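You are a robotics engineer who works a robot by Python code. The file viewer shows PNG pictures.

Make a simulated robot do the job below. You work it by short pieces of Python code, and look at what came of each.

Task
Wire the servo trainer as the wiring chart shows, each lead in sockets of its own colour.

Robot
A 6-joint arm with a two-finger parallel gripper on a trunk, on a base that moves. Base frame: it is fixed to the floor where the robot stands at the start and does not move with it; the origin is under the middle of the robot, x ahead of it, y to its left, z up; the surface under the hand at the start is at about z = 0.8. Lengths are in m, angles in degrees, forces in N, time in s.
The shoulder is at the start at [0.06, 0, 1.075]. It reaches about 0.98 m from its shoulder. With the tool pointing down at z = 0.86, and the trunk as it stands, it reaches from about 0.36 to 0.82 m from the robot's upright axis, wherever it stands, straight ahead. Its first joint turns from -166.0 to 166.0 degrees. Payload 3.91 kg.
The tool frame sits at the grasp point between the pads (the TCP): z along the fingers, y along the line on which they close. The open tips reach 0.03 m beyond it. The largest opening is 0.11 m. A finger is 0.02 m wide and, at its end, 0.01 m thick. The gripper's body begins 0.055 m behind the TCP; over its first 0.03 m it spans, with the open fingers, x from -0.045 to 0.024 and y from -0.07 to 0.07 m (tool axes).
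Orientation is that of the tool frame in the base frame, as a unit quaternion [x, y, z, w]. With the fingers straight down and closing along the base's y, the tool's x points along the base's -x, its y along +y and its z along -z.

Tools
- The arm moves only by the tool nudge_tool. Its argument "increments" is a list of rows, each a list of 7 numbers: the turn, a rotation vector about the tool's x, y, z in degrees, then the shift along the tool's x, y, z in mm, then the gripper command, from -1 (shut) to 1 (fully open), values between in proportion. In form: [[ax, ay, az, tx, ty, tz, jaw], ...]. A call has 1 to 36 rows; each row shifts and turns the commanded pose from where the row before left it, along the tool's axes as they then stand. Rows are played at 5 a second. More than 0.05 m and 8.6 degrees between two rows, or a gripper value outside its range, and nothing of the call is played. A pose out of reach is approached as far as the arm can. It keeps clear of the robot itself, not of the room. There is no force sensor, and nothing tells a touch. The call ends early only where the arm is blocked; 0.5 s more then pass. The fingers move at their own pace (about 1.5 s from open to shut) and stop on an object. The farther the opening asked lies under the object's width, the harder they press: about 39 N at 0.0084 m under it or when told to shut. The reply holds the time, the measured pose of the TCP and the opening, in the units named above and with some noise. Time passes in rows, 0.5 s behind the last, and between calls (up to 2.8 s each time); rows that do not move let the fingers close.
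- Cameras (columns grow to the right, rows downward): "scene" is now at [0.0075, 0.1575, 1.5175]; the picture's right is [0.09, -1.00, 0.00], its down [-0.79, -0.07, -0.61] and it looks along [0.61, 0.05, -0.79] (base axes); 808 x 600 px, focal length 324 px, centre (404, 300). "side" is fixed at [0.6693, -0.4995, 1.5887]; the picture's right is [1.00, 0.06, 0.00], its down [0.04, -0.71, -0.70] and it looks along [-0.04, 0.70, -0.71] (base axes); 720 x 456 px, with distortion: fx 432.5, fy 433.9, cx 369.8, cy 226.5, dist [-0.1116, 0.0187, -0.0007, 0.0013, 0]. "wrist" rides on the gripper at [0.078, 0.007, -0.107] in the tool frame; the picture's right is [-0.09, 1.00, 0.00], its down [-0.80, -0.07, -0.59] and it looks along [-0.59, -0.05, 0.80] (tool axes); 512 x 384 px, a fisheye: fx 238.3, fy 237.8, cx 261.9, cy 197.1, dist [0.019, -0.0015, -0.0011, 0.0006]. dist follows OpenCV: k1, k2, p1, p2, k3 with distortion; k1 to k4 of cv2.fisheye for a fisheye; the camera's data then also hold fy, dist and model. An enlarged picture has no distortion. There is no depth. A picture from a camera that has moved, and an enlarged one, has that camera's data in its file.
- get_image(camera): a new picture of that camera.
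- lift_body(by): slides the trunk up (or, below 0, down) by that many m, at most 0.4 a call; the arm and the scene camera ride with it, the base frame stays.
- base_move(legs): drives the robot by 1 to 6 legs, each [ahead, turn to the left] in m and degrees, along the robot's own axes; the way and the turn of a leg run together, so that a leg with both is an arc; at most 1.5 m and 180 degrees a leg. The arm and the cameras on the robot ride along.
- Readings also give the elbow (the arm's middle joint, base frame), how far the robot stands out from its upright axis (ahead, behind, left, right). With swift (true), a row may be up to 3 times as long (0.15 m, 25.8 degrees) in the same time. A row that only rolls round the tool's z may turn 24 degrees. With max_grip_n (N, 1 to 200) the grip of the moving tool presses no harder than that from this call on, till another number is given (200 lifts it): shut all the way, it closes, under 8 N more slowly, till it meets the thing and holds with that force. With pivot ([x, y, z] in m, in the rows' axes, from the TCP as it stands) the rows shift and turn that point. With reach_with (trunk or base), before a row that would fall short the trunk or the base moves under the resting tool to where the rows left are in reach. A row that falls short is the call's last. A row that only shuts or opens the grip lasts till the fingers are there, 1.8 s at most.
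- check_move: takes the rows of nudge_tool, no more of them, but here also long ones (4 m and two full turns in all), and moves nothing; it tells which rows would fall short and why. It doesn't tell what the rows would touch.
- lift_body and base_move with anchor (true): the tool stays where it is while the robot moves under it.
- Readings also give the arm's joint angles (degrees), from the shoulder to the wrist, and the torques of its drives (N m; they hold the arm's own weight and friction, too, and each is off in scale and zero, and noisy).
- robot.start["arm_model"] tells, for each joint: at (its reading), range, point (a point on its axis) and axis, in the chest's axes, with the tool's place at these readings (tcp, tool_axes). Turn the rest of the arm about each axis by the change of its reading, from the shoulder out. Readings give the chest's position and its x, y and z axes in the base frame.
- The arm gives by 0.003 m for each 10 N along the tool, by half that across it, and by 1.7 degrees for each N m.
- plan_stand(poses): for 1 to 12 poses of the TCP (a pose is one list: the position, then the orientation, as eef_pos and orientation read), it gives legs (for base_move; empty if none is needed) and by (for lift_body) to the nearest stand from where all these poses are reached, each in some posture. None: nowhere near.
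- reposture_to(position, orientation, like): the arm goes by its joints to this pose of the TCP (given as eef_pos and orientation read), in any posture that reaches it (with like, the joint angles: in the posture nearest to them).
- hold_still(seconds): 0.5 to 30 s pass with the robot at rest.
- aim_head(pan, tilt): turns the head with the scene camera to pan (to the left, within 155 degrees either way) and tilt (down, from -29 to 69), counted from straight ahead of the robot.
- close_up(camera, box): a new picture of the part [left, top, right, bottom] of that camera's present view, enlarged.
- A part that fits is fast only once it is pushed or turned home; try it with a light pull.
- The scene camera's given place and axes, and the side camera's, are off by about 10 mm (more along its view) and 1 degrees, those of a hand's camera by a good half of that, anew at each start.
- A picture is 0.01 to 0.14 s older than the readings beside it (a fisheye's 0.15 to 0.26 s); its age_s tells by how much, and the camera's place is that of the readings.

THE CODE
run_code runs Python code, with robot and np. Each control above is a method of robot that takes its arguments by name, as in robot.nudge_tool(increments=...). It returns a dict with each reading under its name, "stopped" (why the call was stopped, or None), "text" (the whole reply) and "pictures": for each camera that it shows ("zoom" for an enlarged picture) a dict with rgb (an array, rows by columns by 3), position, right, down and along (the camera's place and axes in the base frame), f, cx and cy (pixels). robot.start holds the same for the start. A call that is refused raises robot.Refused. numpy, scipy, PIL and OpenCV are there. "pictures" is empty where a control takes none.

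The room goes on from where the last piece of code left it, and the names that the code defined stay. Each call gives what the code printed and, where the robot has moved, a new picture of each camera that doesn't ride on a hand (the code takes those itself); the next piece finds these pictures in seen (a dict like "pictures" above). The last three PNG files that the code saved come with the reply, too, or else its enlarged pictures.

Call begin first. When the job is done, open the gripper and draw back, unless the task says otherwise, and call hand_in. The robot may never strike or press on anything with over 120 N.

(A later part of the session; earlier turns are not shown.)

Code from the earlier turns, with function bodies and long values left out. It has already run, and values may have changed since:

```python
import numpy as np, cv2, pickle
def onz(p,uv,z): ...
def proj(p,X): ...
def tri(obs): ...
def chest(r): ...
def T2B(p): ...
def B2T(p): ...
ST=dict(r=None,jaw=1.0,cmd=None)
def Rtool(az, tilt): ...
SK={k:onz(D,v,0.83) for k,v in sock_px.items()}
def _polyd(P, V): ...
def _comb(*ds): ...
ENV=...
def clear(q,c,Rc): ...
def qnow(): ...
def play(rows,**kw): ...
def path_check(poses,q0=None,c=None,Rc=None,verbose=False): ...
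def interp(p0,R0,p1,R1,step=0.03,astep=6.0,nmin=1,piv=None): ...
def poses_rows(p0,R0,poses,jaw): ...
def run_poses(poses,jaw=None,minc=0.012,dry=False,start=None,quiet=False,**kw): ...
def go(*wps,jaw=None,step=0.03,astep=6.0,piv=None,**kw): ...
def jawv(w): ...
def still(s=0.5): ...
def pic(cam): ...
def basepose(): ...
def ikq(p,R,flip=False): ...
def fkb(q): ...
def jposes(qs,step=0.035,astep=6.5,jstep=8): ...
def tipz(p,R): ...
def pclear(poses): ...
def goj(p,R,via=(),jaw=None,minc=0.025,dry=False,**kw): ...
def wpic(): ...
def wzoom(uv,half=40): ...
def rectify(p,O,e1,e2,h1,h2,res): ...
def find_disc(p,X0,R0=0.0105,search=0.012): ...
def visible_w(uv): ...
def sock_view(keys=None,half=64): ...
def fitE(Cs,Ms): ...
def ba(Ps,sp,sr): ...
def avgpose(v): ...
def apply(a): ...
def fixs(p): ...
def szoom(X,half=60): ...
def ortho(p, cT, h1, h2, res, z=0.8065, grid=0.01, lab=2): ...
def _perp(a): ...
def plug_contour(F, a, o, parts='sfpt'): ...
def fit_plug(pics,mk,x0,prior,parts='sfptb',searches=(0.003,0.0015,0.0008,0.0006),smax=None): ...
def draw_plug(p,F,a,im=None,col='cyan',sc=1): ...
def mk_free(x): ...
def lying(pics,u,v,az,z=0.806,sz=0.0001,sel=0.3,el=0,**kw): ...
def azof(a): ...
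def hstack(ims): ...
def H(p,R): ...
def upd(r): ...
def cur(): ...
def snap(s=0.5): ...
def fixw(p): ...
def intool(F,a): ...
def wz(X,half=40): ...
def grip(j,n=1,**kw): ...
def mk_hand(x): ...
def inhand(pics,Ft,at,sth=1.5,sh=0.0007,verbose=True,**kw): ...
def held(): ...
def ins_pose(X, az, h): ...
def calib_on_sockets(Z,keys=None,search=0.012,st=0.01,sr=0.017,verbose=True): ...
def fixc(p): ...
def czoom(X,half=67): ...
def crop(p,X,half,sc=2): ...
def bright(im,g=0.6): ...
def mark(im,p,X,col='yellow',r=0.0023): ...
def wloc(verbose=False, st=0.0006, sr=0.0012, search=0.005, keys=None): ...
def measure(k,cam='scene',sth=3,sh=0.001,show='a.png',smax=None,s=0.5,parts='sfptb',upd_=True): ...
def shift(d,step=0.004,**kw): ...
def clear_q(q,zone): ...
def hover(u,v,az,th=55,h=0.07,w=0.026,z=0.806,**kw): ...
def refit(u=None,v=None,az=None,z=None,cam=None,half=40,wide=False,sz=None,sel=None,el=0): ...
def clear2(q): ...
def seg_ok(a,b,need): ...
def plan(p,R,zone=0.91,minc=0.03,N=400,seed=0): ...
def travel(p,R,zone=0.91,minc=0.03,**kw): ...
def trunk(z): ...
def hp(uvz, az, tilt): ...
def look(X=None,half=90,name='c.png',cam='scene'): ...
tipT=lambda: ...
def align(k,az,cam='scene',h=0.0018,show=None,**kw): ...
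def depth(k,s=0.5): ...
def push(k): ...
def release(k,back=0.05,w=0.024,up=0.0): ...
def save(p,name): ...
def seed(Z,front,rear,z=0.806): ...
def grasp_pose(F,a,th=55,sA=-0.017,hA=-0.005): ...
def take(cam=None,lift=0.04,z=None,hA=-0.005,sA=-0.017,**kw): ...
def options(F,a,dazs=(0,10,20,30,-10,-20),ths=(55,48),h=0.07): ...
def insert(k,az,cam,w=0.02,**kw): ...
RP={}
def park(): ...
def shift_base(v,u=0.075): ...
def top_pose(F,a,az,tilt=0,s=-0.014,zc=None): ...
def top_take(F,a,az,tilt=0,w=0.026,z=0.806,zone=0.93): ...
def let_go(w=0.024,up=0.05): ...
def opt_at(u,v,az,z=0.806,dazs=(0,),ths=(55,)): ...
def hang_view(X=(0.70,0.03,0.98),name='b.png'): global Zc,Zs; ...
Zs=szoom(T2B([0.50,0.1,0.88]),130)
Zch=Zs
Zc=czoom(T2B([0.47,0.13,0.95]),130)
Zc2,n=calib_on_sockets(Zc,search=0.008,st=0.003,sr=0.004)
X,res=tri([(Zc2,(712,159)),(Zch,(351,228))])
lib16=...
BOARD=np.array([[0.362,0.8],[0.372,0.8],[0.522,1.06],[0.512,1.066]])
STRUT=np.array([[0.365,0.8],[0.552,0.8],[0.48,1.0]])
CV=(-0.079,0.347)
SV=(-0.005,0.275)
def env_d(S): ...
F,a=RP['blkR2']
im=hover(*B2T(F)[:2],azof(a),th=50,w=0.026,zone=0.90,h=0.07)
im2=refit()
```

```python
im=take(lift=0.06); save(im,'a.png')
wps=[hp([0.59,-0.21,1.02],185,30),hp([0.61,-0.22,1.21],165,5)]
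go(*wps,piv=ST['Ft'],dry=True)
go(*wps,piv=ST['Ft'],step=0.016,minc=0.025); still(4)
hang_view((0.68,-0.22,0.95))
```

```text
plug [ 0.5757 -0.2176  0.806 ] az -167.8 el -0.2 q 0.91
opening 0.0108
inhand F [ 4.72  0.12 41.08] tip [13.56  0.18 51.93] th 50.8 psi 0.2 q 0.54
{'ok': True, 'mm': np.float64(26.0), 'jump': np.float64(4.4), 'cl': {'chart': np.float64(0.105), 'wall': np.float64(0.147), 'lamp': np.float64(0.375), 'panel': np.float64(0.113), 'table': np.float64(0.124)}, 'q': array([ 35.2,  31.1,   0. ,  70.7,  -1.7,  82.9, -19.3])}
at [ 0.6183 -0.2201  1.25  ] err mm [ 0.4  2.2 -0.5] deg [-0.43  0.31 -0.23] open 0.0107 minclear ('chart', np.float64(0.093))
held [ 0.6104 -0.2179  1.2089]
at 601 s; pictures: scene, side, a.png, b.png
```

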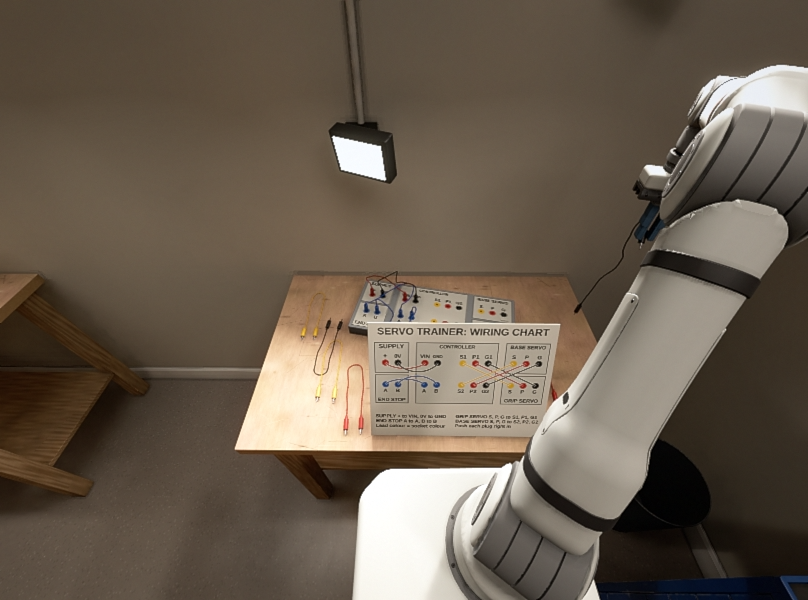

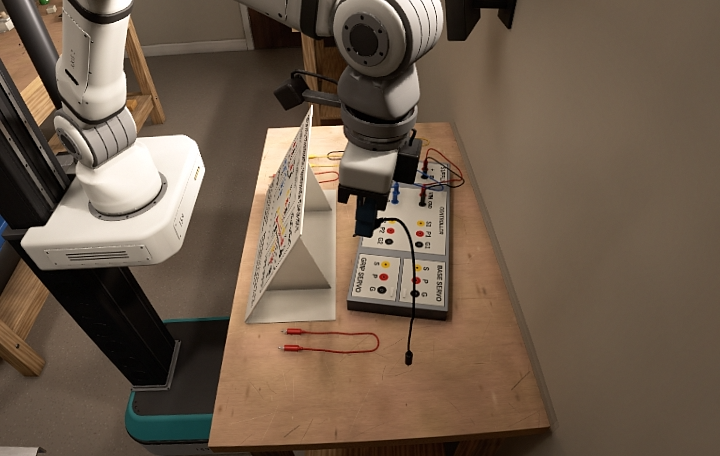

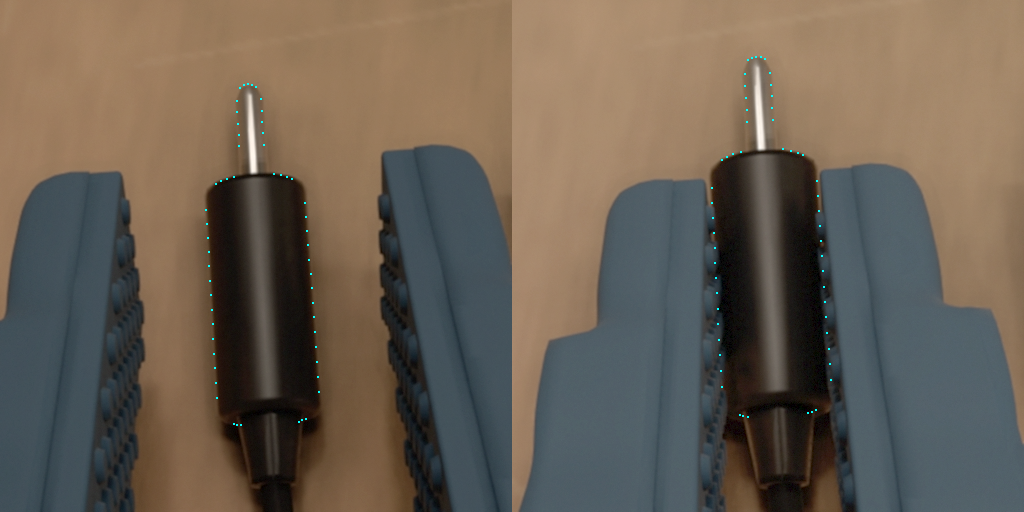

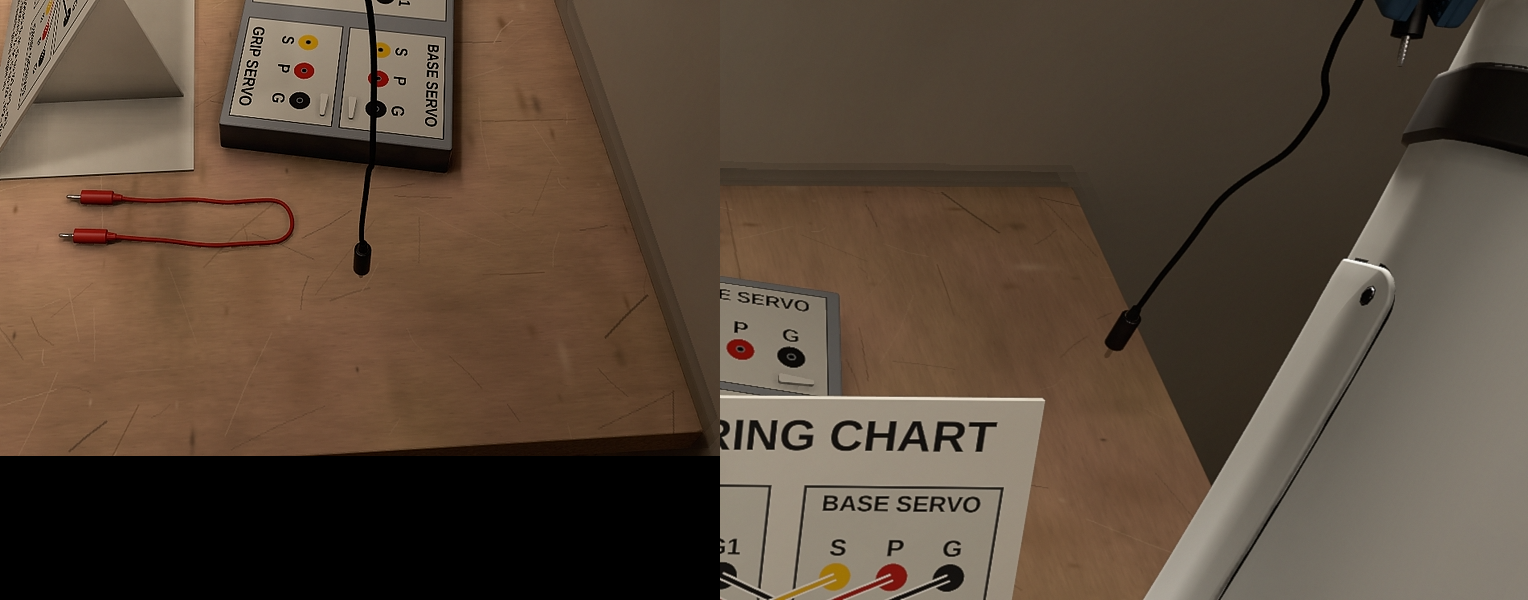

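```python
X,res=tri([(Zc,(1107-720,358)),(Zs,(361,280))]); print(B2T(X),res)
d=np.array([0.70,-0.285,0.80])-B2T(X); h0=B2T(held()[0])+d; print(h0)
wps=[hp(h0+[0,0,0.02],165,5),hp(h0,165,5),hp(h0+[0.015,0.10,-0.025],155,0),hp([0.665,-0.06,1.02],125,-10),hp([0.675,0.035,0.94],90,-30),ins_pose(SK['GG']+T2B([0.005,0.03,0]),80,0.04),ins_pose(SK['GG'],80,0.025)]
go(*wps,piv=ST['Ft'],dry=True)
go(*wps,piv=ST['Ft'],step=0.012,astep=4,minc=0.025)
W=snap(); Zs=szoom(T2B([0.70,-0.14,0.84]),130); save(hstack([W,Zs]),'b.png')
```

```text
[ 0.6853 -0.2348  0.8878] [0.0002, 0.0002]
[ 0.6251 -0.2682  1.1211]
{'ok': True, 'mm': np.float64(29.0), 'jump': np.float64(13.6), 'cl': {'chart': np.float64(0.066), 'wall': np.float64(0.199), 'lamp': np.float64(0.148), 'panel': np.float64(0.09), 'table': np.float64(0.13)}, 'q': array([  0.9,  53. ,   0. ,  98.9, -53.5,  50.7, 143. ])}
at [ 0.6606 -0.0137  0.9135] err mm [ 0.  -3.  -0.3] deg [-0.47 -0.2  -0.02] open 0.0107 minclear ('chart', np.float64(0.066))
at 615 s; pictures: scene, side, b.png
```

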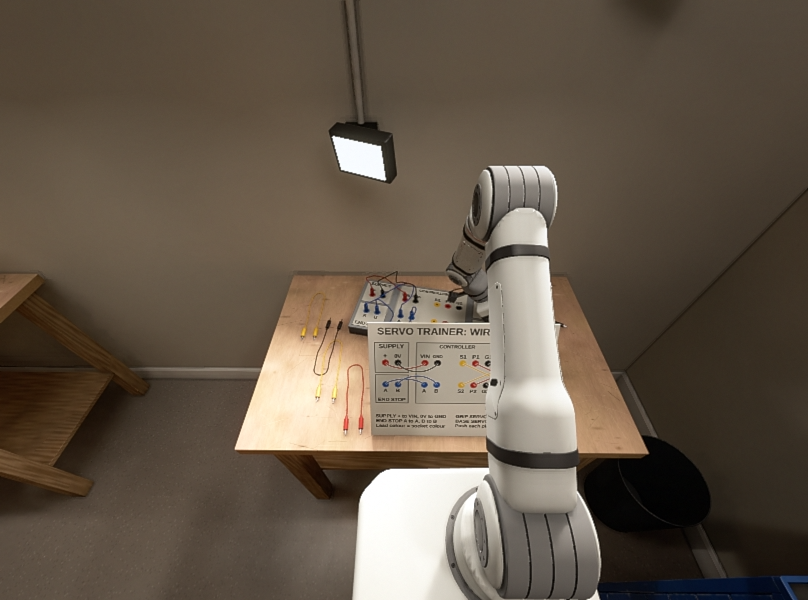

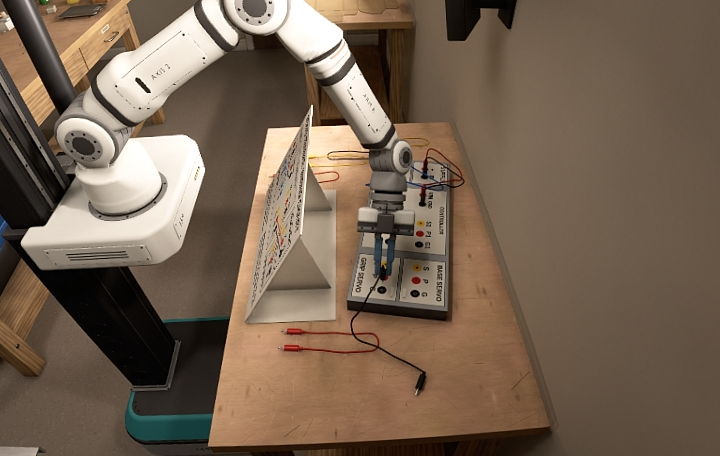

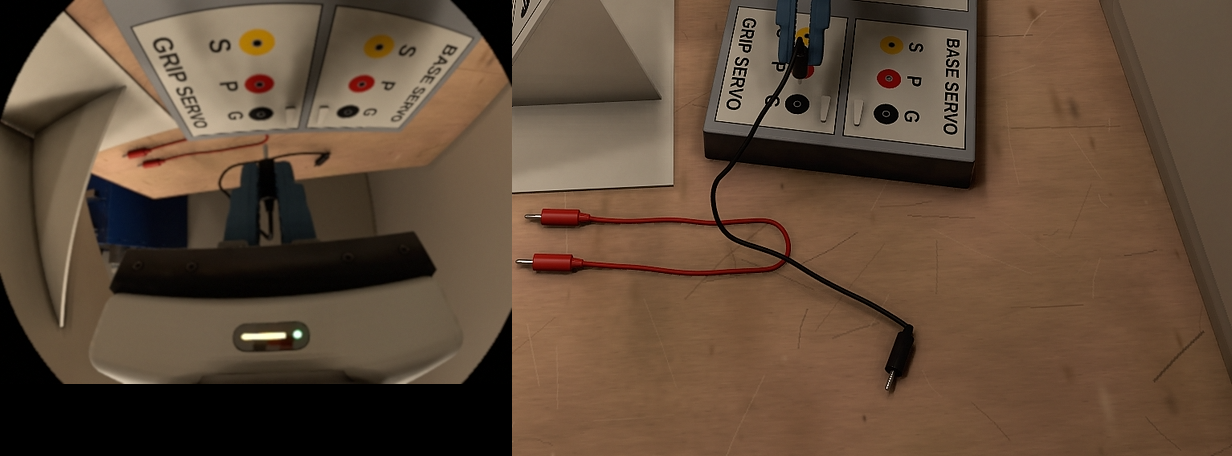

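```python
insert('GG',80,'side')
Zs=szoom(T2B([0.70,-0.17,0.82]),110); save(Zs,'c.png')
```

```text
inhand F [ 5.6   0.07 39.33] tip [14.5   0.27 50.13] th 50.5 psi 0.8 q 0.64
  tip-socket mm [ 0.79  2.07 16.87] lean deg [1.  0.5] n 5 4
inhand F [ 5.32  0.01 39.51] tip [13.84  0.02 50.62] th 52.5 psi 0.0 q 0.65
  tip-socket mm [ 1.25 -0.05  4.53] lean deg [-0.7 -1.9] n 5 3
inhand F [ 4.86  0.05 40.21] tip [13.1   0.12 51.53] th 53.9 psi 0.3 q 0.65
  tip-socket mm [-1.01 -1.2   1.5 ] lean deg [-0.7 -3.4] n 5 3
inhand F [ 4.83 -0.04 40.13] tip [13.    0.03 51.5 ] th 54.3 psi 0.3 q 0.56
  tip-socket mm [ 0.19 -0.3   1.15] lean deg [-0.7 -3.7] n 5 3
  tip mm [-0.52 -2.05 -6.01] n 5 rear slip -0.2 tq -30.91 open 0.0108
  tip mm [ -0.41  -1.81 -14.16] n 4 rear slip -0.4 tq -23.16 open 0.0109
  tip mm [ -0.41  -1.72 -14.12] n 4 rear slip -0.4 tq -18.61 open 0.0109
  tip mm [ -0.41  -1.75 -14.14] n 4 rear slip -0.3 tq -36.37 open 0.0109
depths mm [ 5.8 13.8 13.8 13.8]
at 638 s; pictures: scene, side, a.png, b.png, c.png
```

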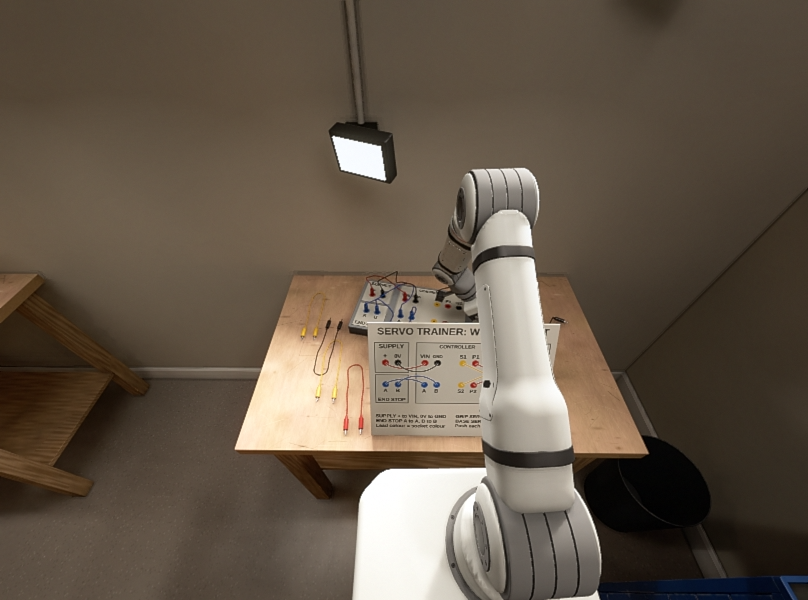

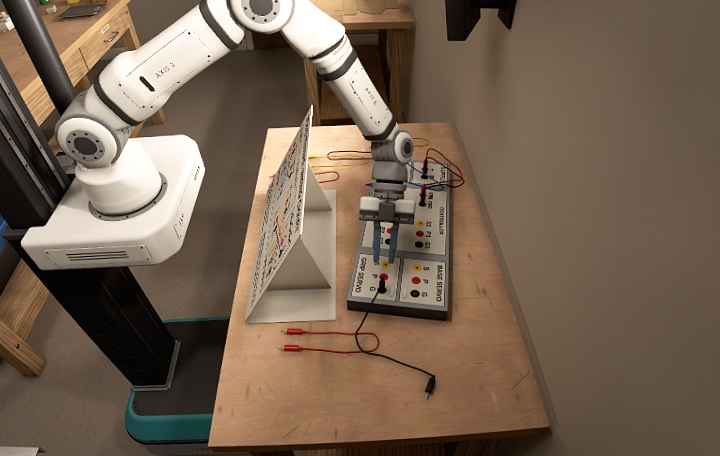

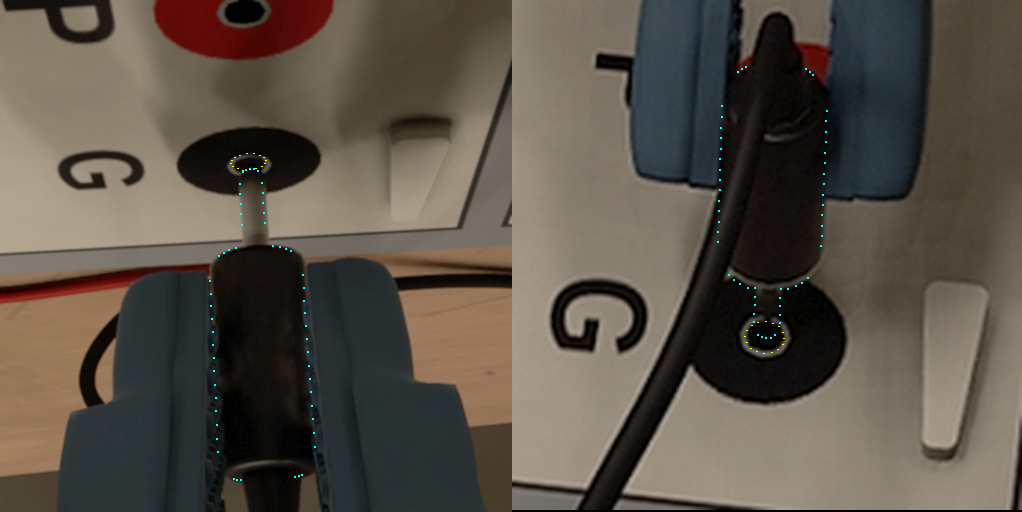

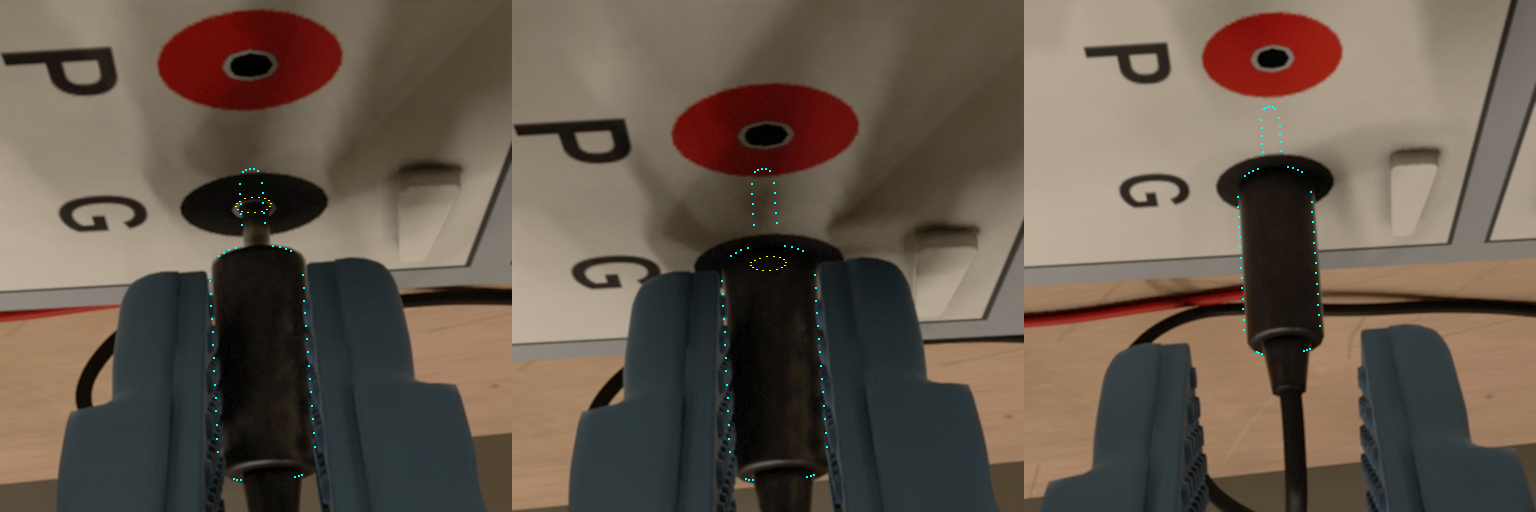

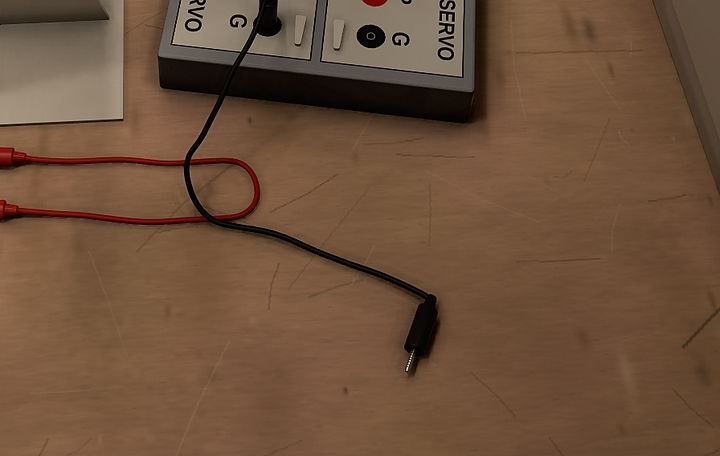

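```python
def insert(k,az,cam,w=0.02,h=0.018,**kw):
    go(ins_pose(SK[k],az,h),piv=tipT(),step=0.012,astep=3,quiet=True)
    measure(k,cam=cam,sth=2,show=None); i0=ST['im']
    align(k,az,cam=None,sth=0.4,sh=0.00015); save(hstack([i0,ST['im0']]),'a.png'); im=push(k)
    if ST['seated']: im=hstack([im,release(k,w=w,**kw)])
    else: print('NOT SEATED')
    save(im,'b.png')
F,a=lying([Zs],*seed(Zs,(415,347),(428,308))); options(F,a,dazs=(0,10),ths=(55,52))
shift([0,0,0.05],step=0.02)
im=hover(*B2T(F)[:2],azof(a),th=53,w=0.026,zone=0.91,h=0.07); im2=refit()
save(hstack([im,im2]),'a.png'); print(qnow())
```

```text
plug [ 0.7254 -0.2469  0.806 ] az -117.2 el -0.0 q 0.74
55 0 [ 16.  87.   0.  43. -55.  76. -50.] mm 31 {'chart': 17, 'wall': 79, 'lamp': 290, 'panel': 10, 'table': 22}
55 10 [ 15.  81.   0.  57. -63.  66. -47.] mm 37 {'chart': 44, 'wall': 106, 'lamp': 284, 'panel': 12, 'table': 22}
52 0 [ 16.  86.   0.  45. -53.  74. -51.] mm 32 {'chart': 27, 'wall': 83, 'lamp': 292, 'panel': 16, 'table': 27}
52 10 [ 16.  80.   0.  58. -61.  64. -48.] mm 38 {'chart': 51, 'wall': 108, 'lamp': 287, 'panel': 18, 'table': 27}
at [ 0.7404 -0.2158  0.896 ] err mm [-0.9  0.1 -1. ] deg [-0.18 -0.03  0.19] open 0.0257 minclear ('panel', np.float64(0.066))
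plug [ 0.7254 -0.2484  0.806 ] az -116.9 el -0.1 q 0.74
[ 16.   76.8   0.   52.7 -53.7  75.1 -51.3]
at 646 s; pictures: scene, side, a.png
```

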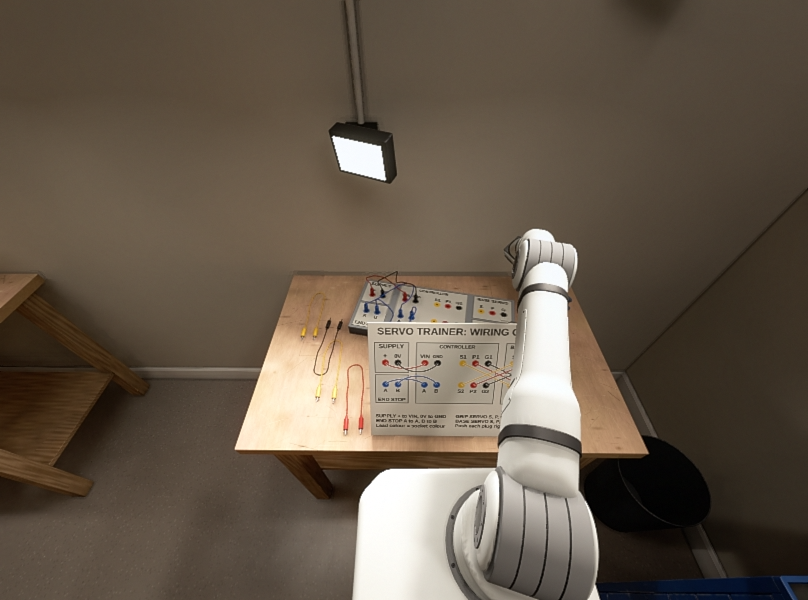

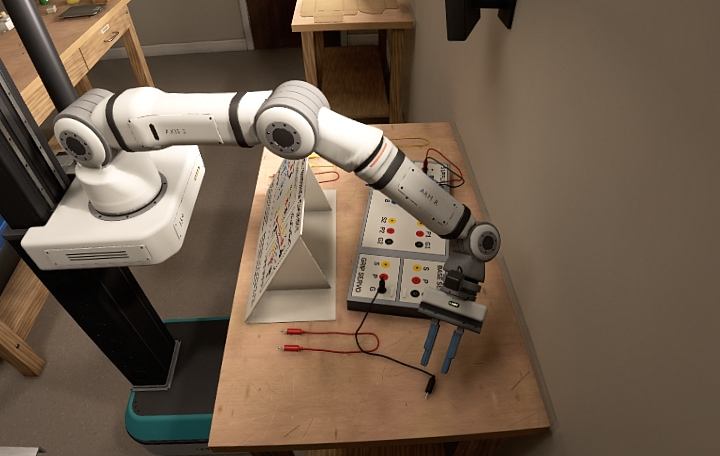

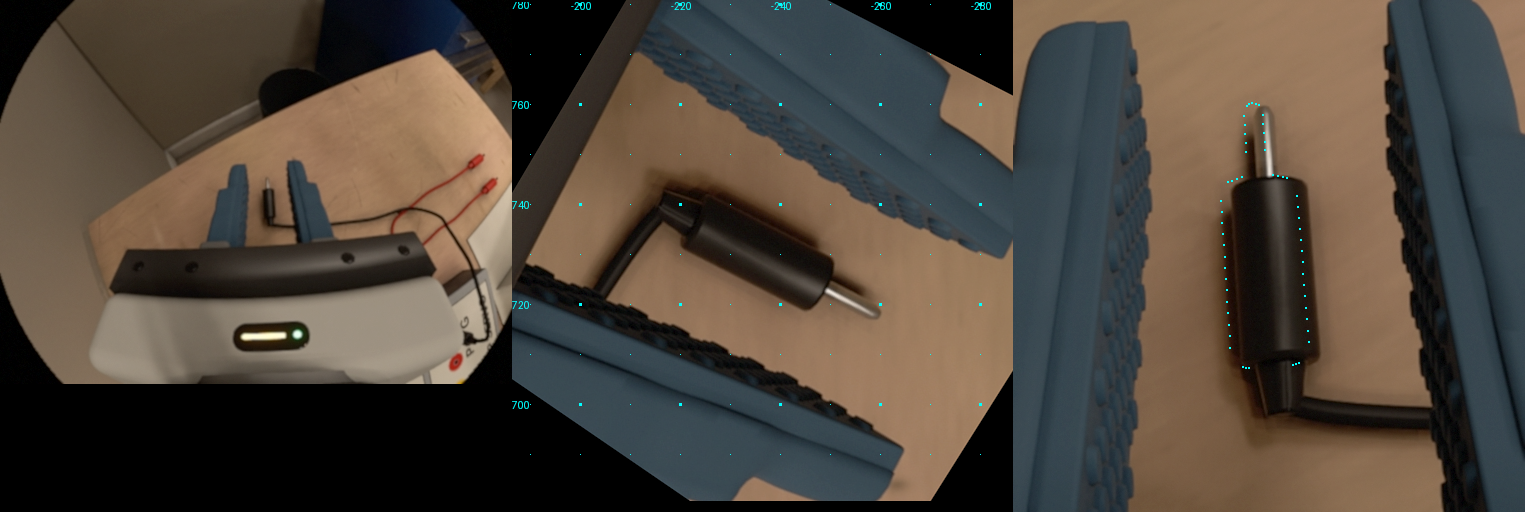

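```python
refit(0.7238,-0.2476); ST['th']=51; ST['daz']=10
p,R=grasp_pose(ST['F'],ST['a'],51); go((p+[0,0,0.05],R),quiet=True)
im=take(lift=0.09); save(im,'a.png')
via=[hp([0.73,-0.23,0.93],-125,25),hp([0.73,-0.22,0.94],180,0),hp([0.73,-0.19,0.94],120,-15),ins_pose(T2B([0.71,-0.10,0.84]),90,0.07)]
tg=ins_pose(T2B([0.71,0.0,0.84]),85,0.05)
goj(*tg,via=via,dry=True); goj(*tg,via=via,step=0.015,astep=4)
go(ins_pose(T2B([0.735,0.12,0.84]),85,0.035),ins_pose(SK['G1'],85,0.025),piv=tipT(),step=0.012)
W=snap(); Zs=szoom(T2B([0.70,-0.0,0.86]),110); save(hstack([W,Zs]),'b.png')
```

```text
plug [ 0.7243 -0.2475  0.806 ] az -116.6 el -0.3 q 0.79
plug [ 0.7254 -0.2476  0.806 ] az -116.8 el -0.3 q 0.81
opening 0.011
inhand F [ 3.95  0.03 40.18] tip [12.74 -0.2  51.07] th 51.1 psi -0.9 q 0.77
0.07 {'ok': True, 'mm': np.float64(36.2), 'jump': np.float64(7.4), 'cl': {'chart': np.float64(0.115), 'wall': np.float64(0.111), 'lamp': np.float64(0.143), 'panel': np.float64(0.106), 'table': np.float64(0.135)}, 'q': array([ -2.6,  53.7,   0. ,  91. , -50.3,  54. , 135.8])} 40
at [0.7143 0.0219 0.9355] err mm [ 2.5 -0.2 -2.3] deg [-0.24 -0.3  -0.22] open 0.011 minclear ('panel', np.float64(0.102))
at [0.7542 0.1124 0.913 ] err mm [-0.9 -0.2  0.3] deg [ 0.15 -0.22  0.16] open 0.011 minclear ('lamp', np.float64(0.079))
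at 670 s; pictures: scene, side, a.png, b.png
```

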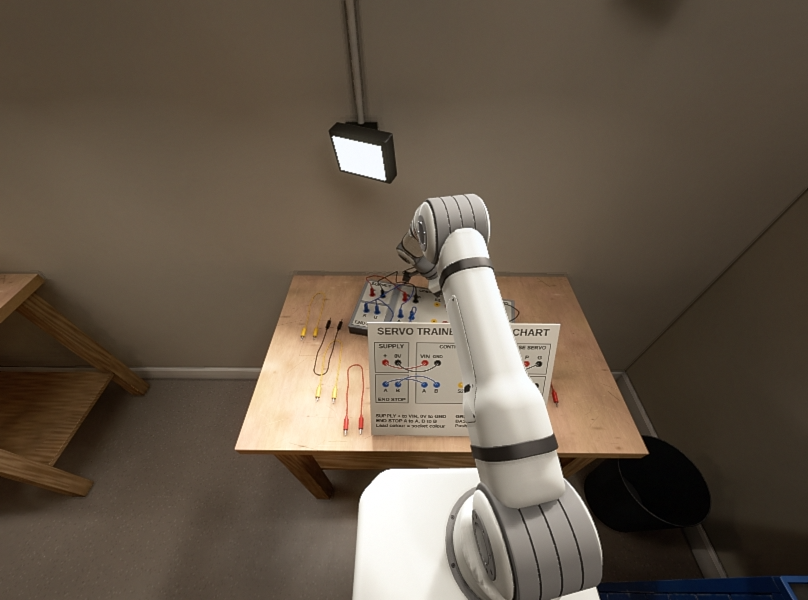

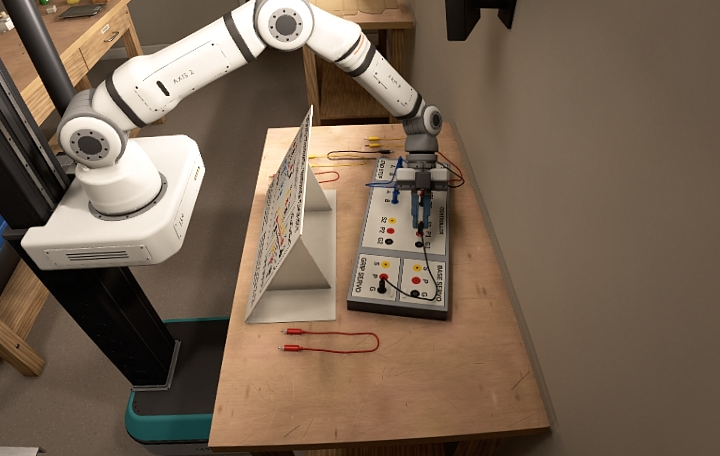

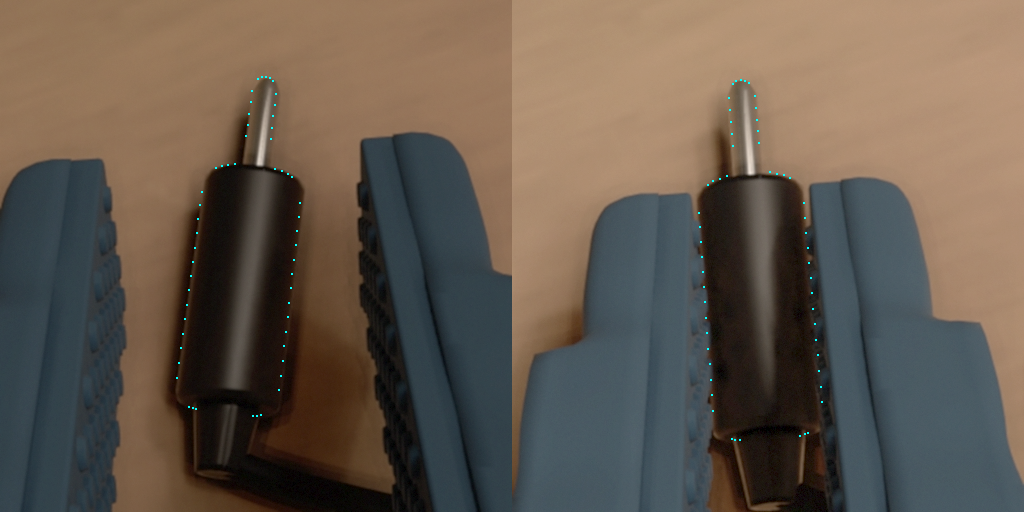

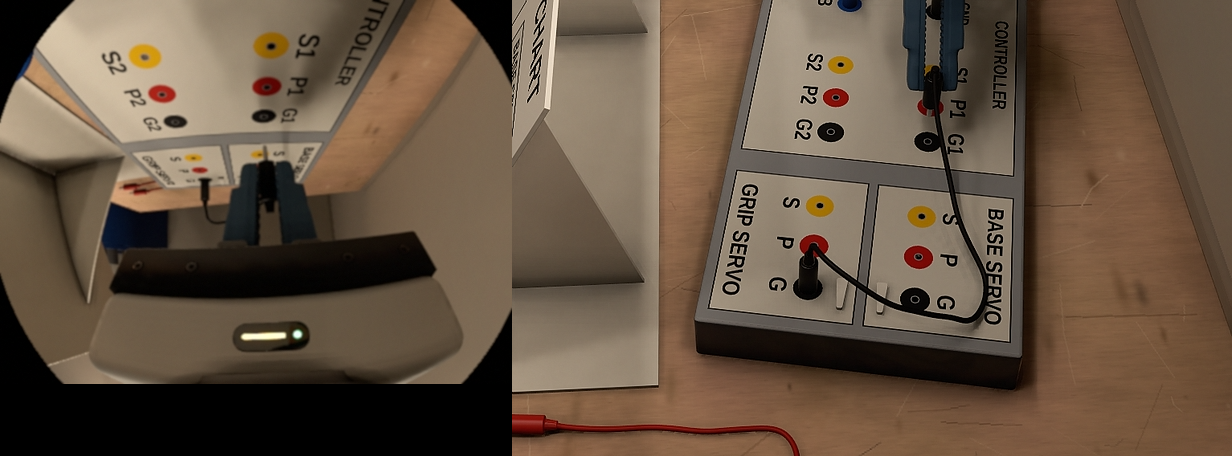

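```python
insert('G1',85,'side')
shift([0,0,0.04],step=0.02)
travel(T2B([0.66,0.30,1.10]),Rtool(160,0),zone=0.93)
travel(T2B([0.62,0.54,1.0]),Rtool(180,5),zone=0.93,jaw=1.0)
W=snap(); Z=wzoom((262,110),110); o=ortho(Z,(0.62,0.52),0.17,0.26,0.0006,grid=0.025,lab=2)
Zs=szoom(T2B([0.70,0.02,0.86]),110); save(hstack([o,Zs]),'c.png')
```

```text
inhand F [ 4.11 -0.1  39.85] tip [13.27 -0.12 50.44] th 49.1 psi -0.1 q 0.75
  tip-socket mm [ 0.44  1.58 18.15] lean deg [0.5 2.2] n 5 7
inhand F [ 4.08 -0.15 39.87] tip [13.23 -0.24 50.46] th 49.2 psi -0.4 q 0.81
  tip-socket mm [-0.42 -0.36  3.9 ] lean deg [-0.3 -0. ] n 5 0
inhand F [ 4.14 -0.2  39.86] tip [13.31 -0.26 50.44] th 49.1 psi -0.2 q 0.86
  tip-socket mm [-0.22 -0.33  2.62] lean deg [-0.1  0.1] n 4 0
  tip mm [ 0.   -0.12 -4.5 ] n 4 rear slip -0.1 tq -32.77 open 0.011
  tip mm [ -0.13  -0.23 -14.  ] n 3 rear slip -0.1 tq -23.34 open 0.011
  tip mm [ -0.2   -0.39 -14.1 ] n 3 rear slip -0.0 tq -19.87 open 0.011
  tip mm [ -0.21  -0.02 -14.03] n 3 rear slip -0.8 tq -35.13 open 0.011
depths mm [ 4.4 13.9 14.1 13.2]
NOT SEATED
end clearances [ 0.141  0.117  0.086  0.021  0.061 -0.069] [0.119 0.234 0.099 0.204 0.244 0.114]
at [0.6584 0.2995 1.1015] err mm [-1.6 -0.5  1.5] deg [ 0.    0.   -0.16] open 0.0 minclear ('lamp', np.float64(0.037))
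at [0.6232 0.5388 0.9979] err mm [ 3.2 -1.2 -2.1] deg [-0.08 -0.18  0.32] open 0.1098 minclear ('lamp', np.float64(0.094))
at 689 s; pictures: scene, side, a.png, b.png, c.png
```

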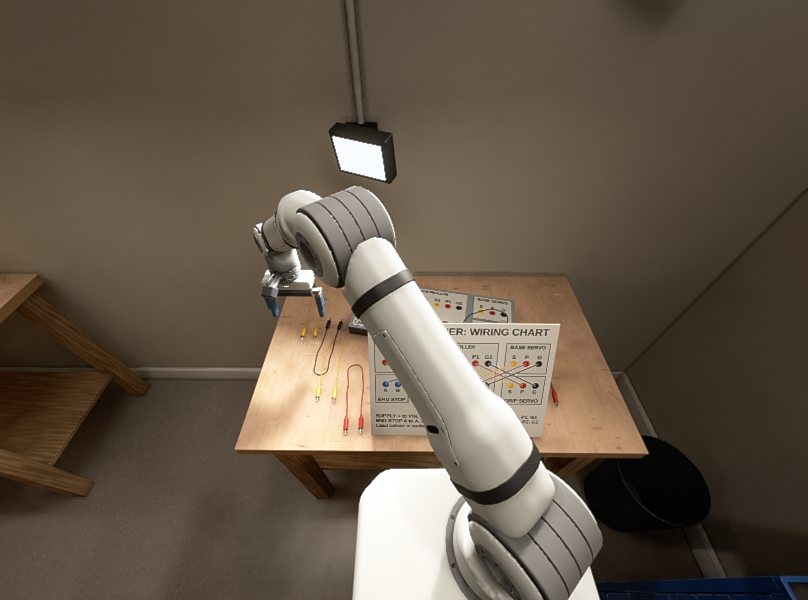

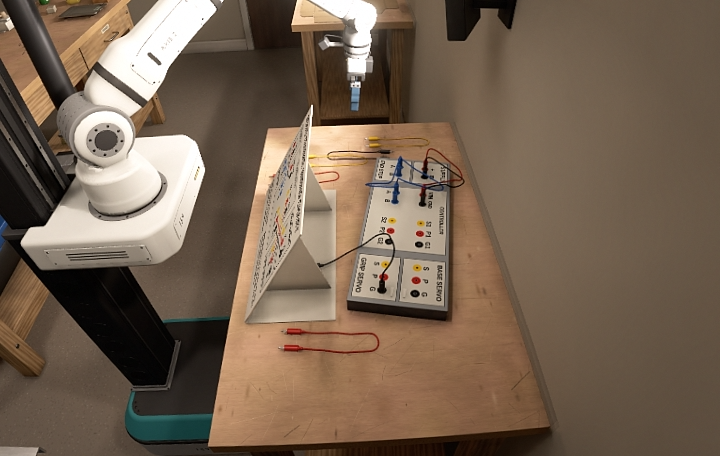

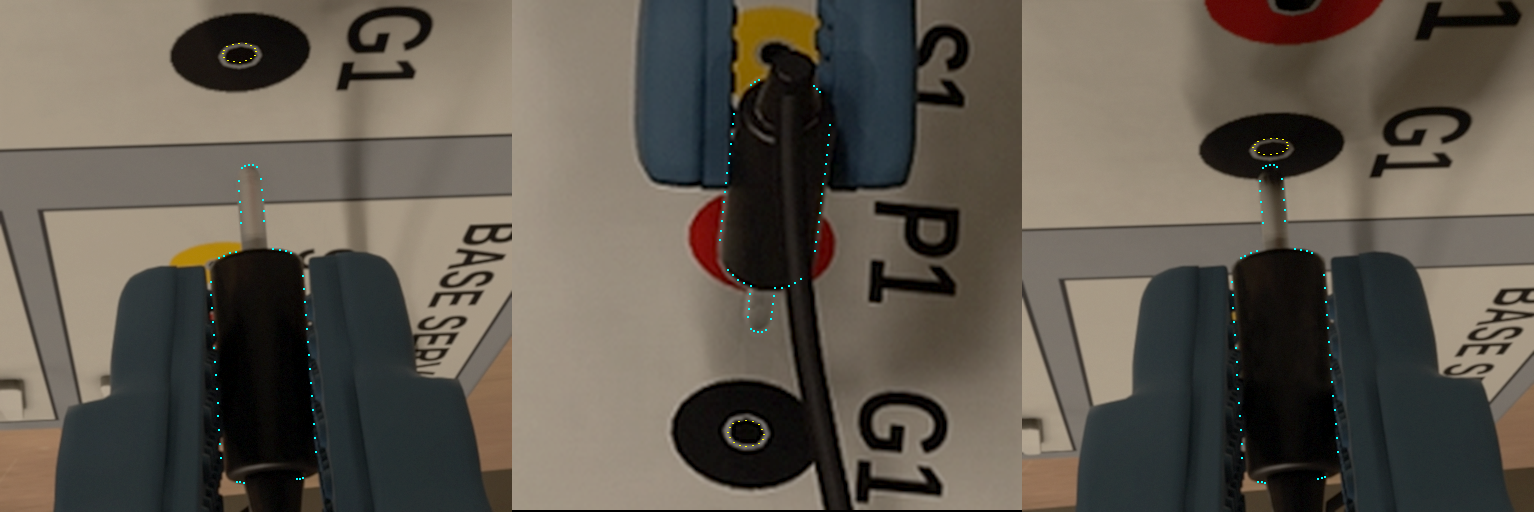

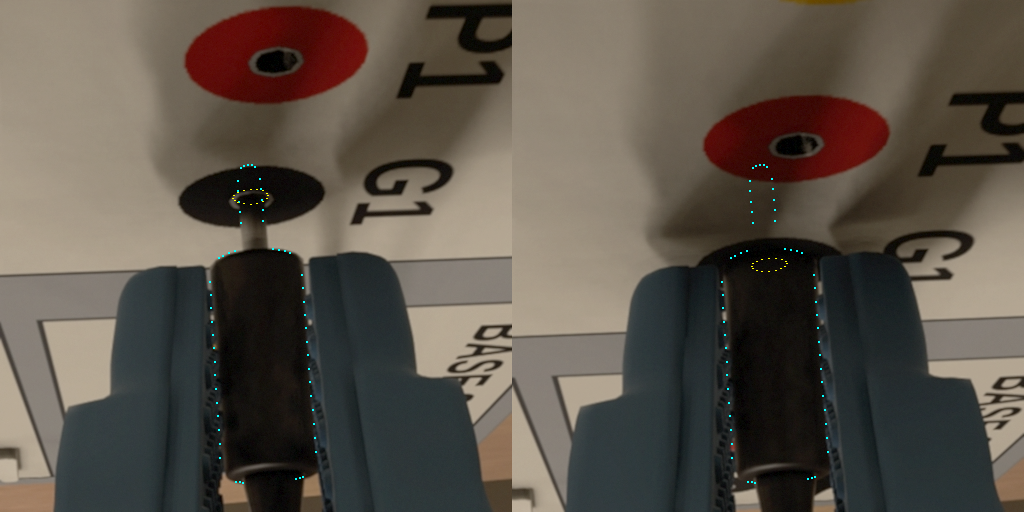

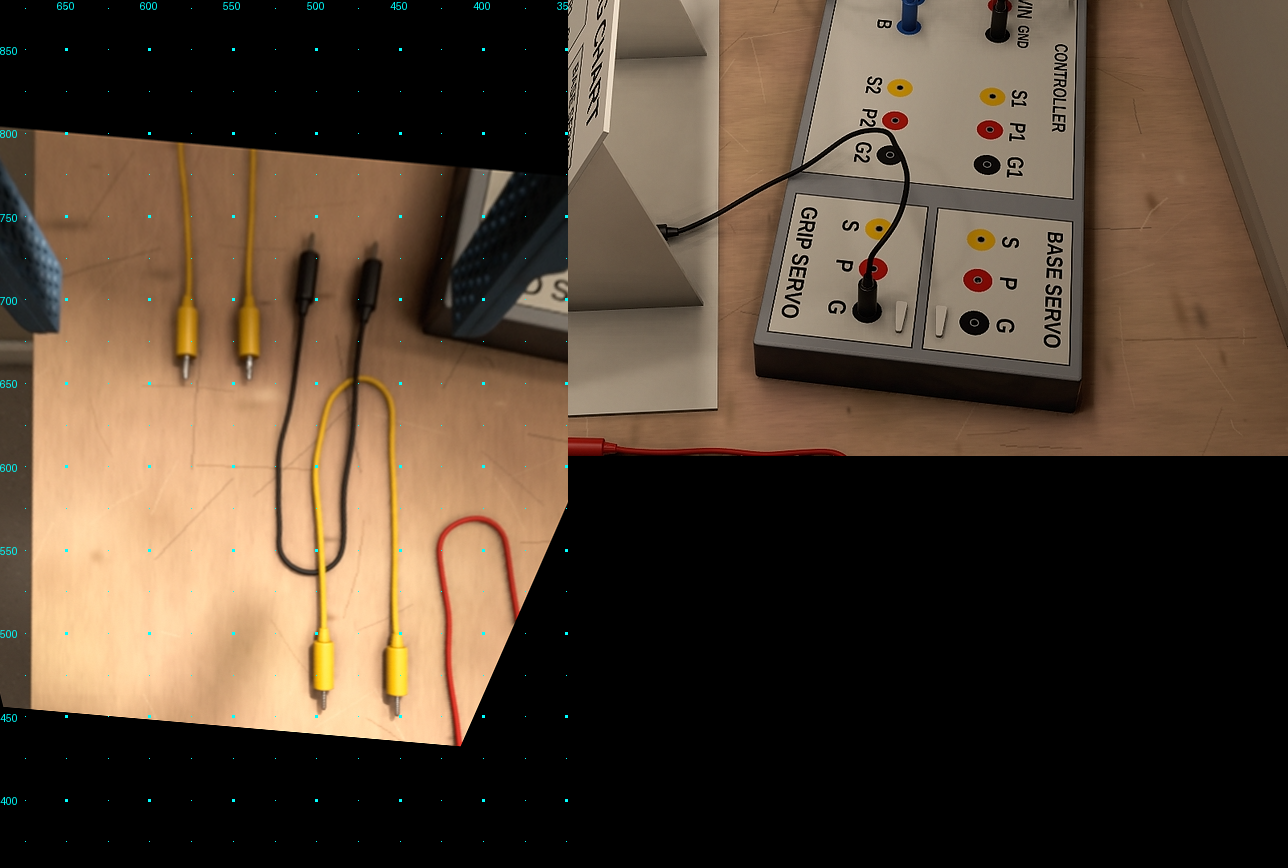

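```python
def push(k):
    e=ST['e']; shift([-e[0]*0.6,-e[1]*0.6,0]); shift([0,0,-e[2]-0.006],step=0.002)
    d,i1=depth(k)
    if d<0.003: save(i1,'a.png'); shift([0,0,e[2]+0.007],step=0.003); raise RuntimeError('did not enter')
    shift([0,0,-0.0145],step=0.002); d2,i2=depth(k)
    shift([0,0,-0.002],step=0.002); d3,i3=depth(k); over=0.0085
    if d3-d2>0.0006: shift([0,0,-0.002],step=0.002); d3,i3=depth(k); over+=0.002
    z3=cur()[0][2]
    shift([0,0,over+0.001],step=0.003); d4,i4=depth(k); z4=cur()[0][2]
    print('depths mm',np.round(np.array([d,d2,d3,d4])*1000,1),'rise under pull %.1f'%((z4-z3)*1000))
    ST['seated']=max(d2,d3,d4)>0.013 and z4-z3<0.0009
    if not ST['seated']: save(hstack([i1,i3,i4]),'b.png'); raise RuntimeError('seating unclear; still gripping')
    return hstack([i1,i4])
travel(T2B([0.66,0.30,1.10]),Rtool(170,0),zone=0.93)
travel(T2B([0.63,0.06,1.0]),Rtool(180,30),zone=0.93)
W=snap(); wloc(verbose=True); Z=wzoom(proj(W,T2B([0.53,0.05,0.81])),70); o=ortho(Z,(0.55,0.05),0.07,0.08,0.0003,z=0.809,grid=0.01,lab=2)
save(hstack([W,bright(o,0.7)]),'a.png')
Zs=szoom(SK['GG']+[0,0,0.01],60); Zg=wzoom(proj(W,SK['GG']+[0,0,0.01]),40); save(hstack([draw_plug(Zs,SK['GG'],np.array([0,0,-1.])),Zg]),'b.png')
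```

```text
at [0.6593 0.3    1.1017] err mm [-0.7  0.   1.7] deg [ 0.    0.11 -0.38] open 0.1098 minclear ('lamp', np.float64(0.092))
at [0.6283 0.0623 1.0006] err mm [-1.7  2.3  0.6] deg [0.04 0.2  0.23] open 0.1098 minclear ('lamp', np.float64(0.079))
no sockets
at 693 s; pictures: scene, side, a.png, b.png
```

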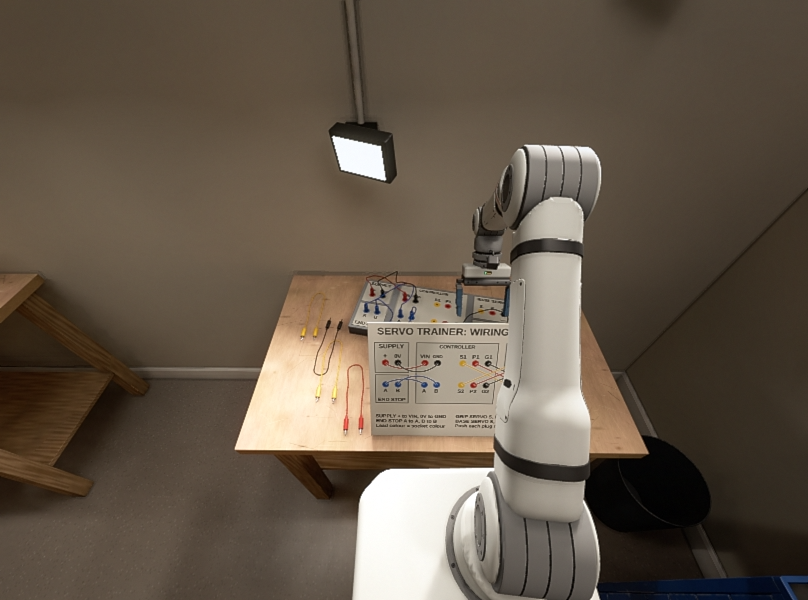

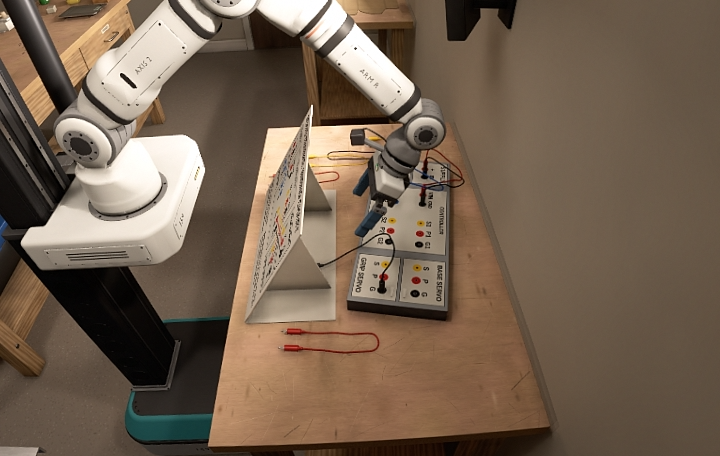

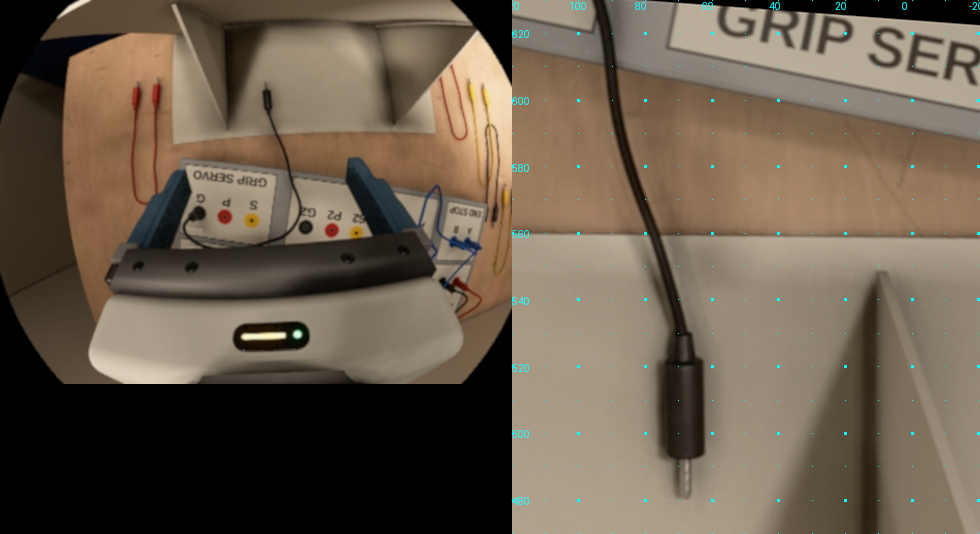

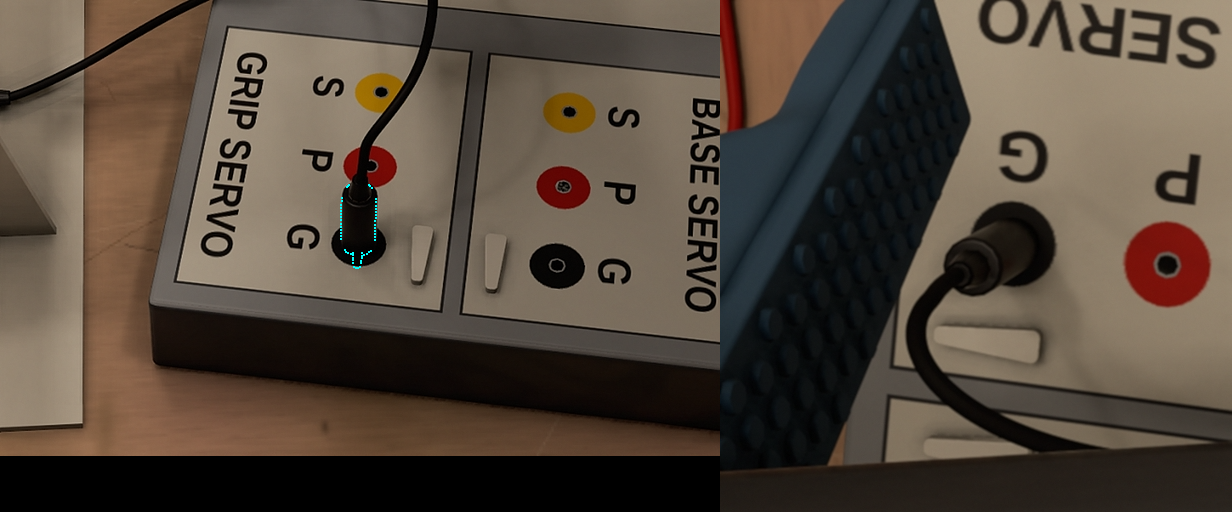

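```python
Zs=szoom(T2B([0.53,0.07,0.81]),60)
Zp=wz(T2B([0.505,0.068,0.809]),35)
F,a=lying([Zp],0.493,0.068,180,z=0.809); save(hstack([draw_plug(Zp,F,a),draw_plug(Zs,F,a)]),'a.png')
print('boot',B2T(tri([(Zp,proj(Zp,F-a*0.036)),(Zs,proj(Zs,F-a*0.036))])[0]))
Zq,n=calib_on_sockets(szoom(SK['G1'],90),search=0.006,st=0.001,sr=0.002)
c,Rc=chest(ST['r'])
for th in (38,41,44,47):
    p,R=grasp_pose(F,a,th,hA=-0.004); o=[]
    for d in (np.zeros(3),np.array([0,0,0.012]),np.array([0,0,0.012])-R[:,2]*0.06):
        o.append({k:int(v*1000) for k,v in clear(ikq(p+d,R),c,Rc).items() if k in('chart','panel')})
    print(th,ikq(p,R).round(),o)
```

```text
plug [0.4943 0.0683 0.809 ] az 180.9 el -0.0 q 0.86
boot [0.5302 0.0689 0.8089]
cal on ['GND', 'S1', 'P1', 'G1', 'BS', 'BP', 'BG', 'S2', 'P2', 'G2', 'GS', 'GP', 'GG'] shift mm [ 0.1 -0.3  0. ] dt [ 0.  -0.1 -0. ] rms 0.39
38 [  6.  60.   0. 102.  -5.  56.  -2.] [{'chart': 16, 'panel': 13}, {'chart': 16, 'panel': 25}, {'chart': 25, 'panel': 72}]
41 [ 6. 62.  0. 99. -5. 60. -2.] [{'chart': 19, 'panel': 8}, {'chart': 23, 'panel': 20}, {'chart': 36, 'panel': 65}]
44 [ 6. 63.  0. 97. -5. 64. -2.] [{'chart': 23, 'panel': 3}, {'chart': 27, 'panel': 15}, {'chart': 48, 'panel': 59}]
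47 [ 6. 65.  0. 94. -5. 68. -2.] [{'chart': 27, 'panel': 0}, {'chart': 31, 'panel': 11}, {'chart': 60, 'panel': 52}]
at 693 s; pictures: a.png
```

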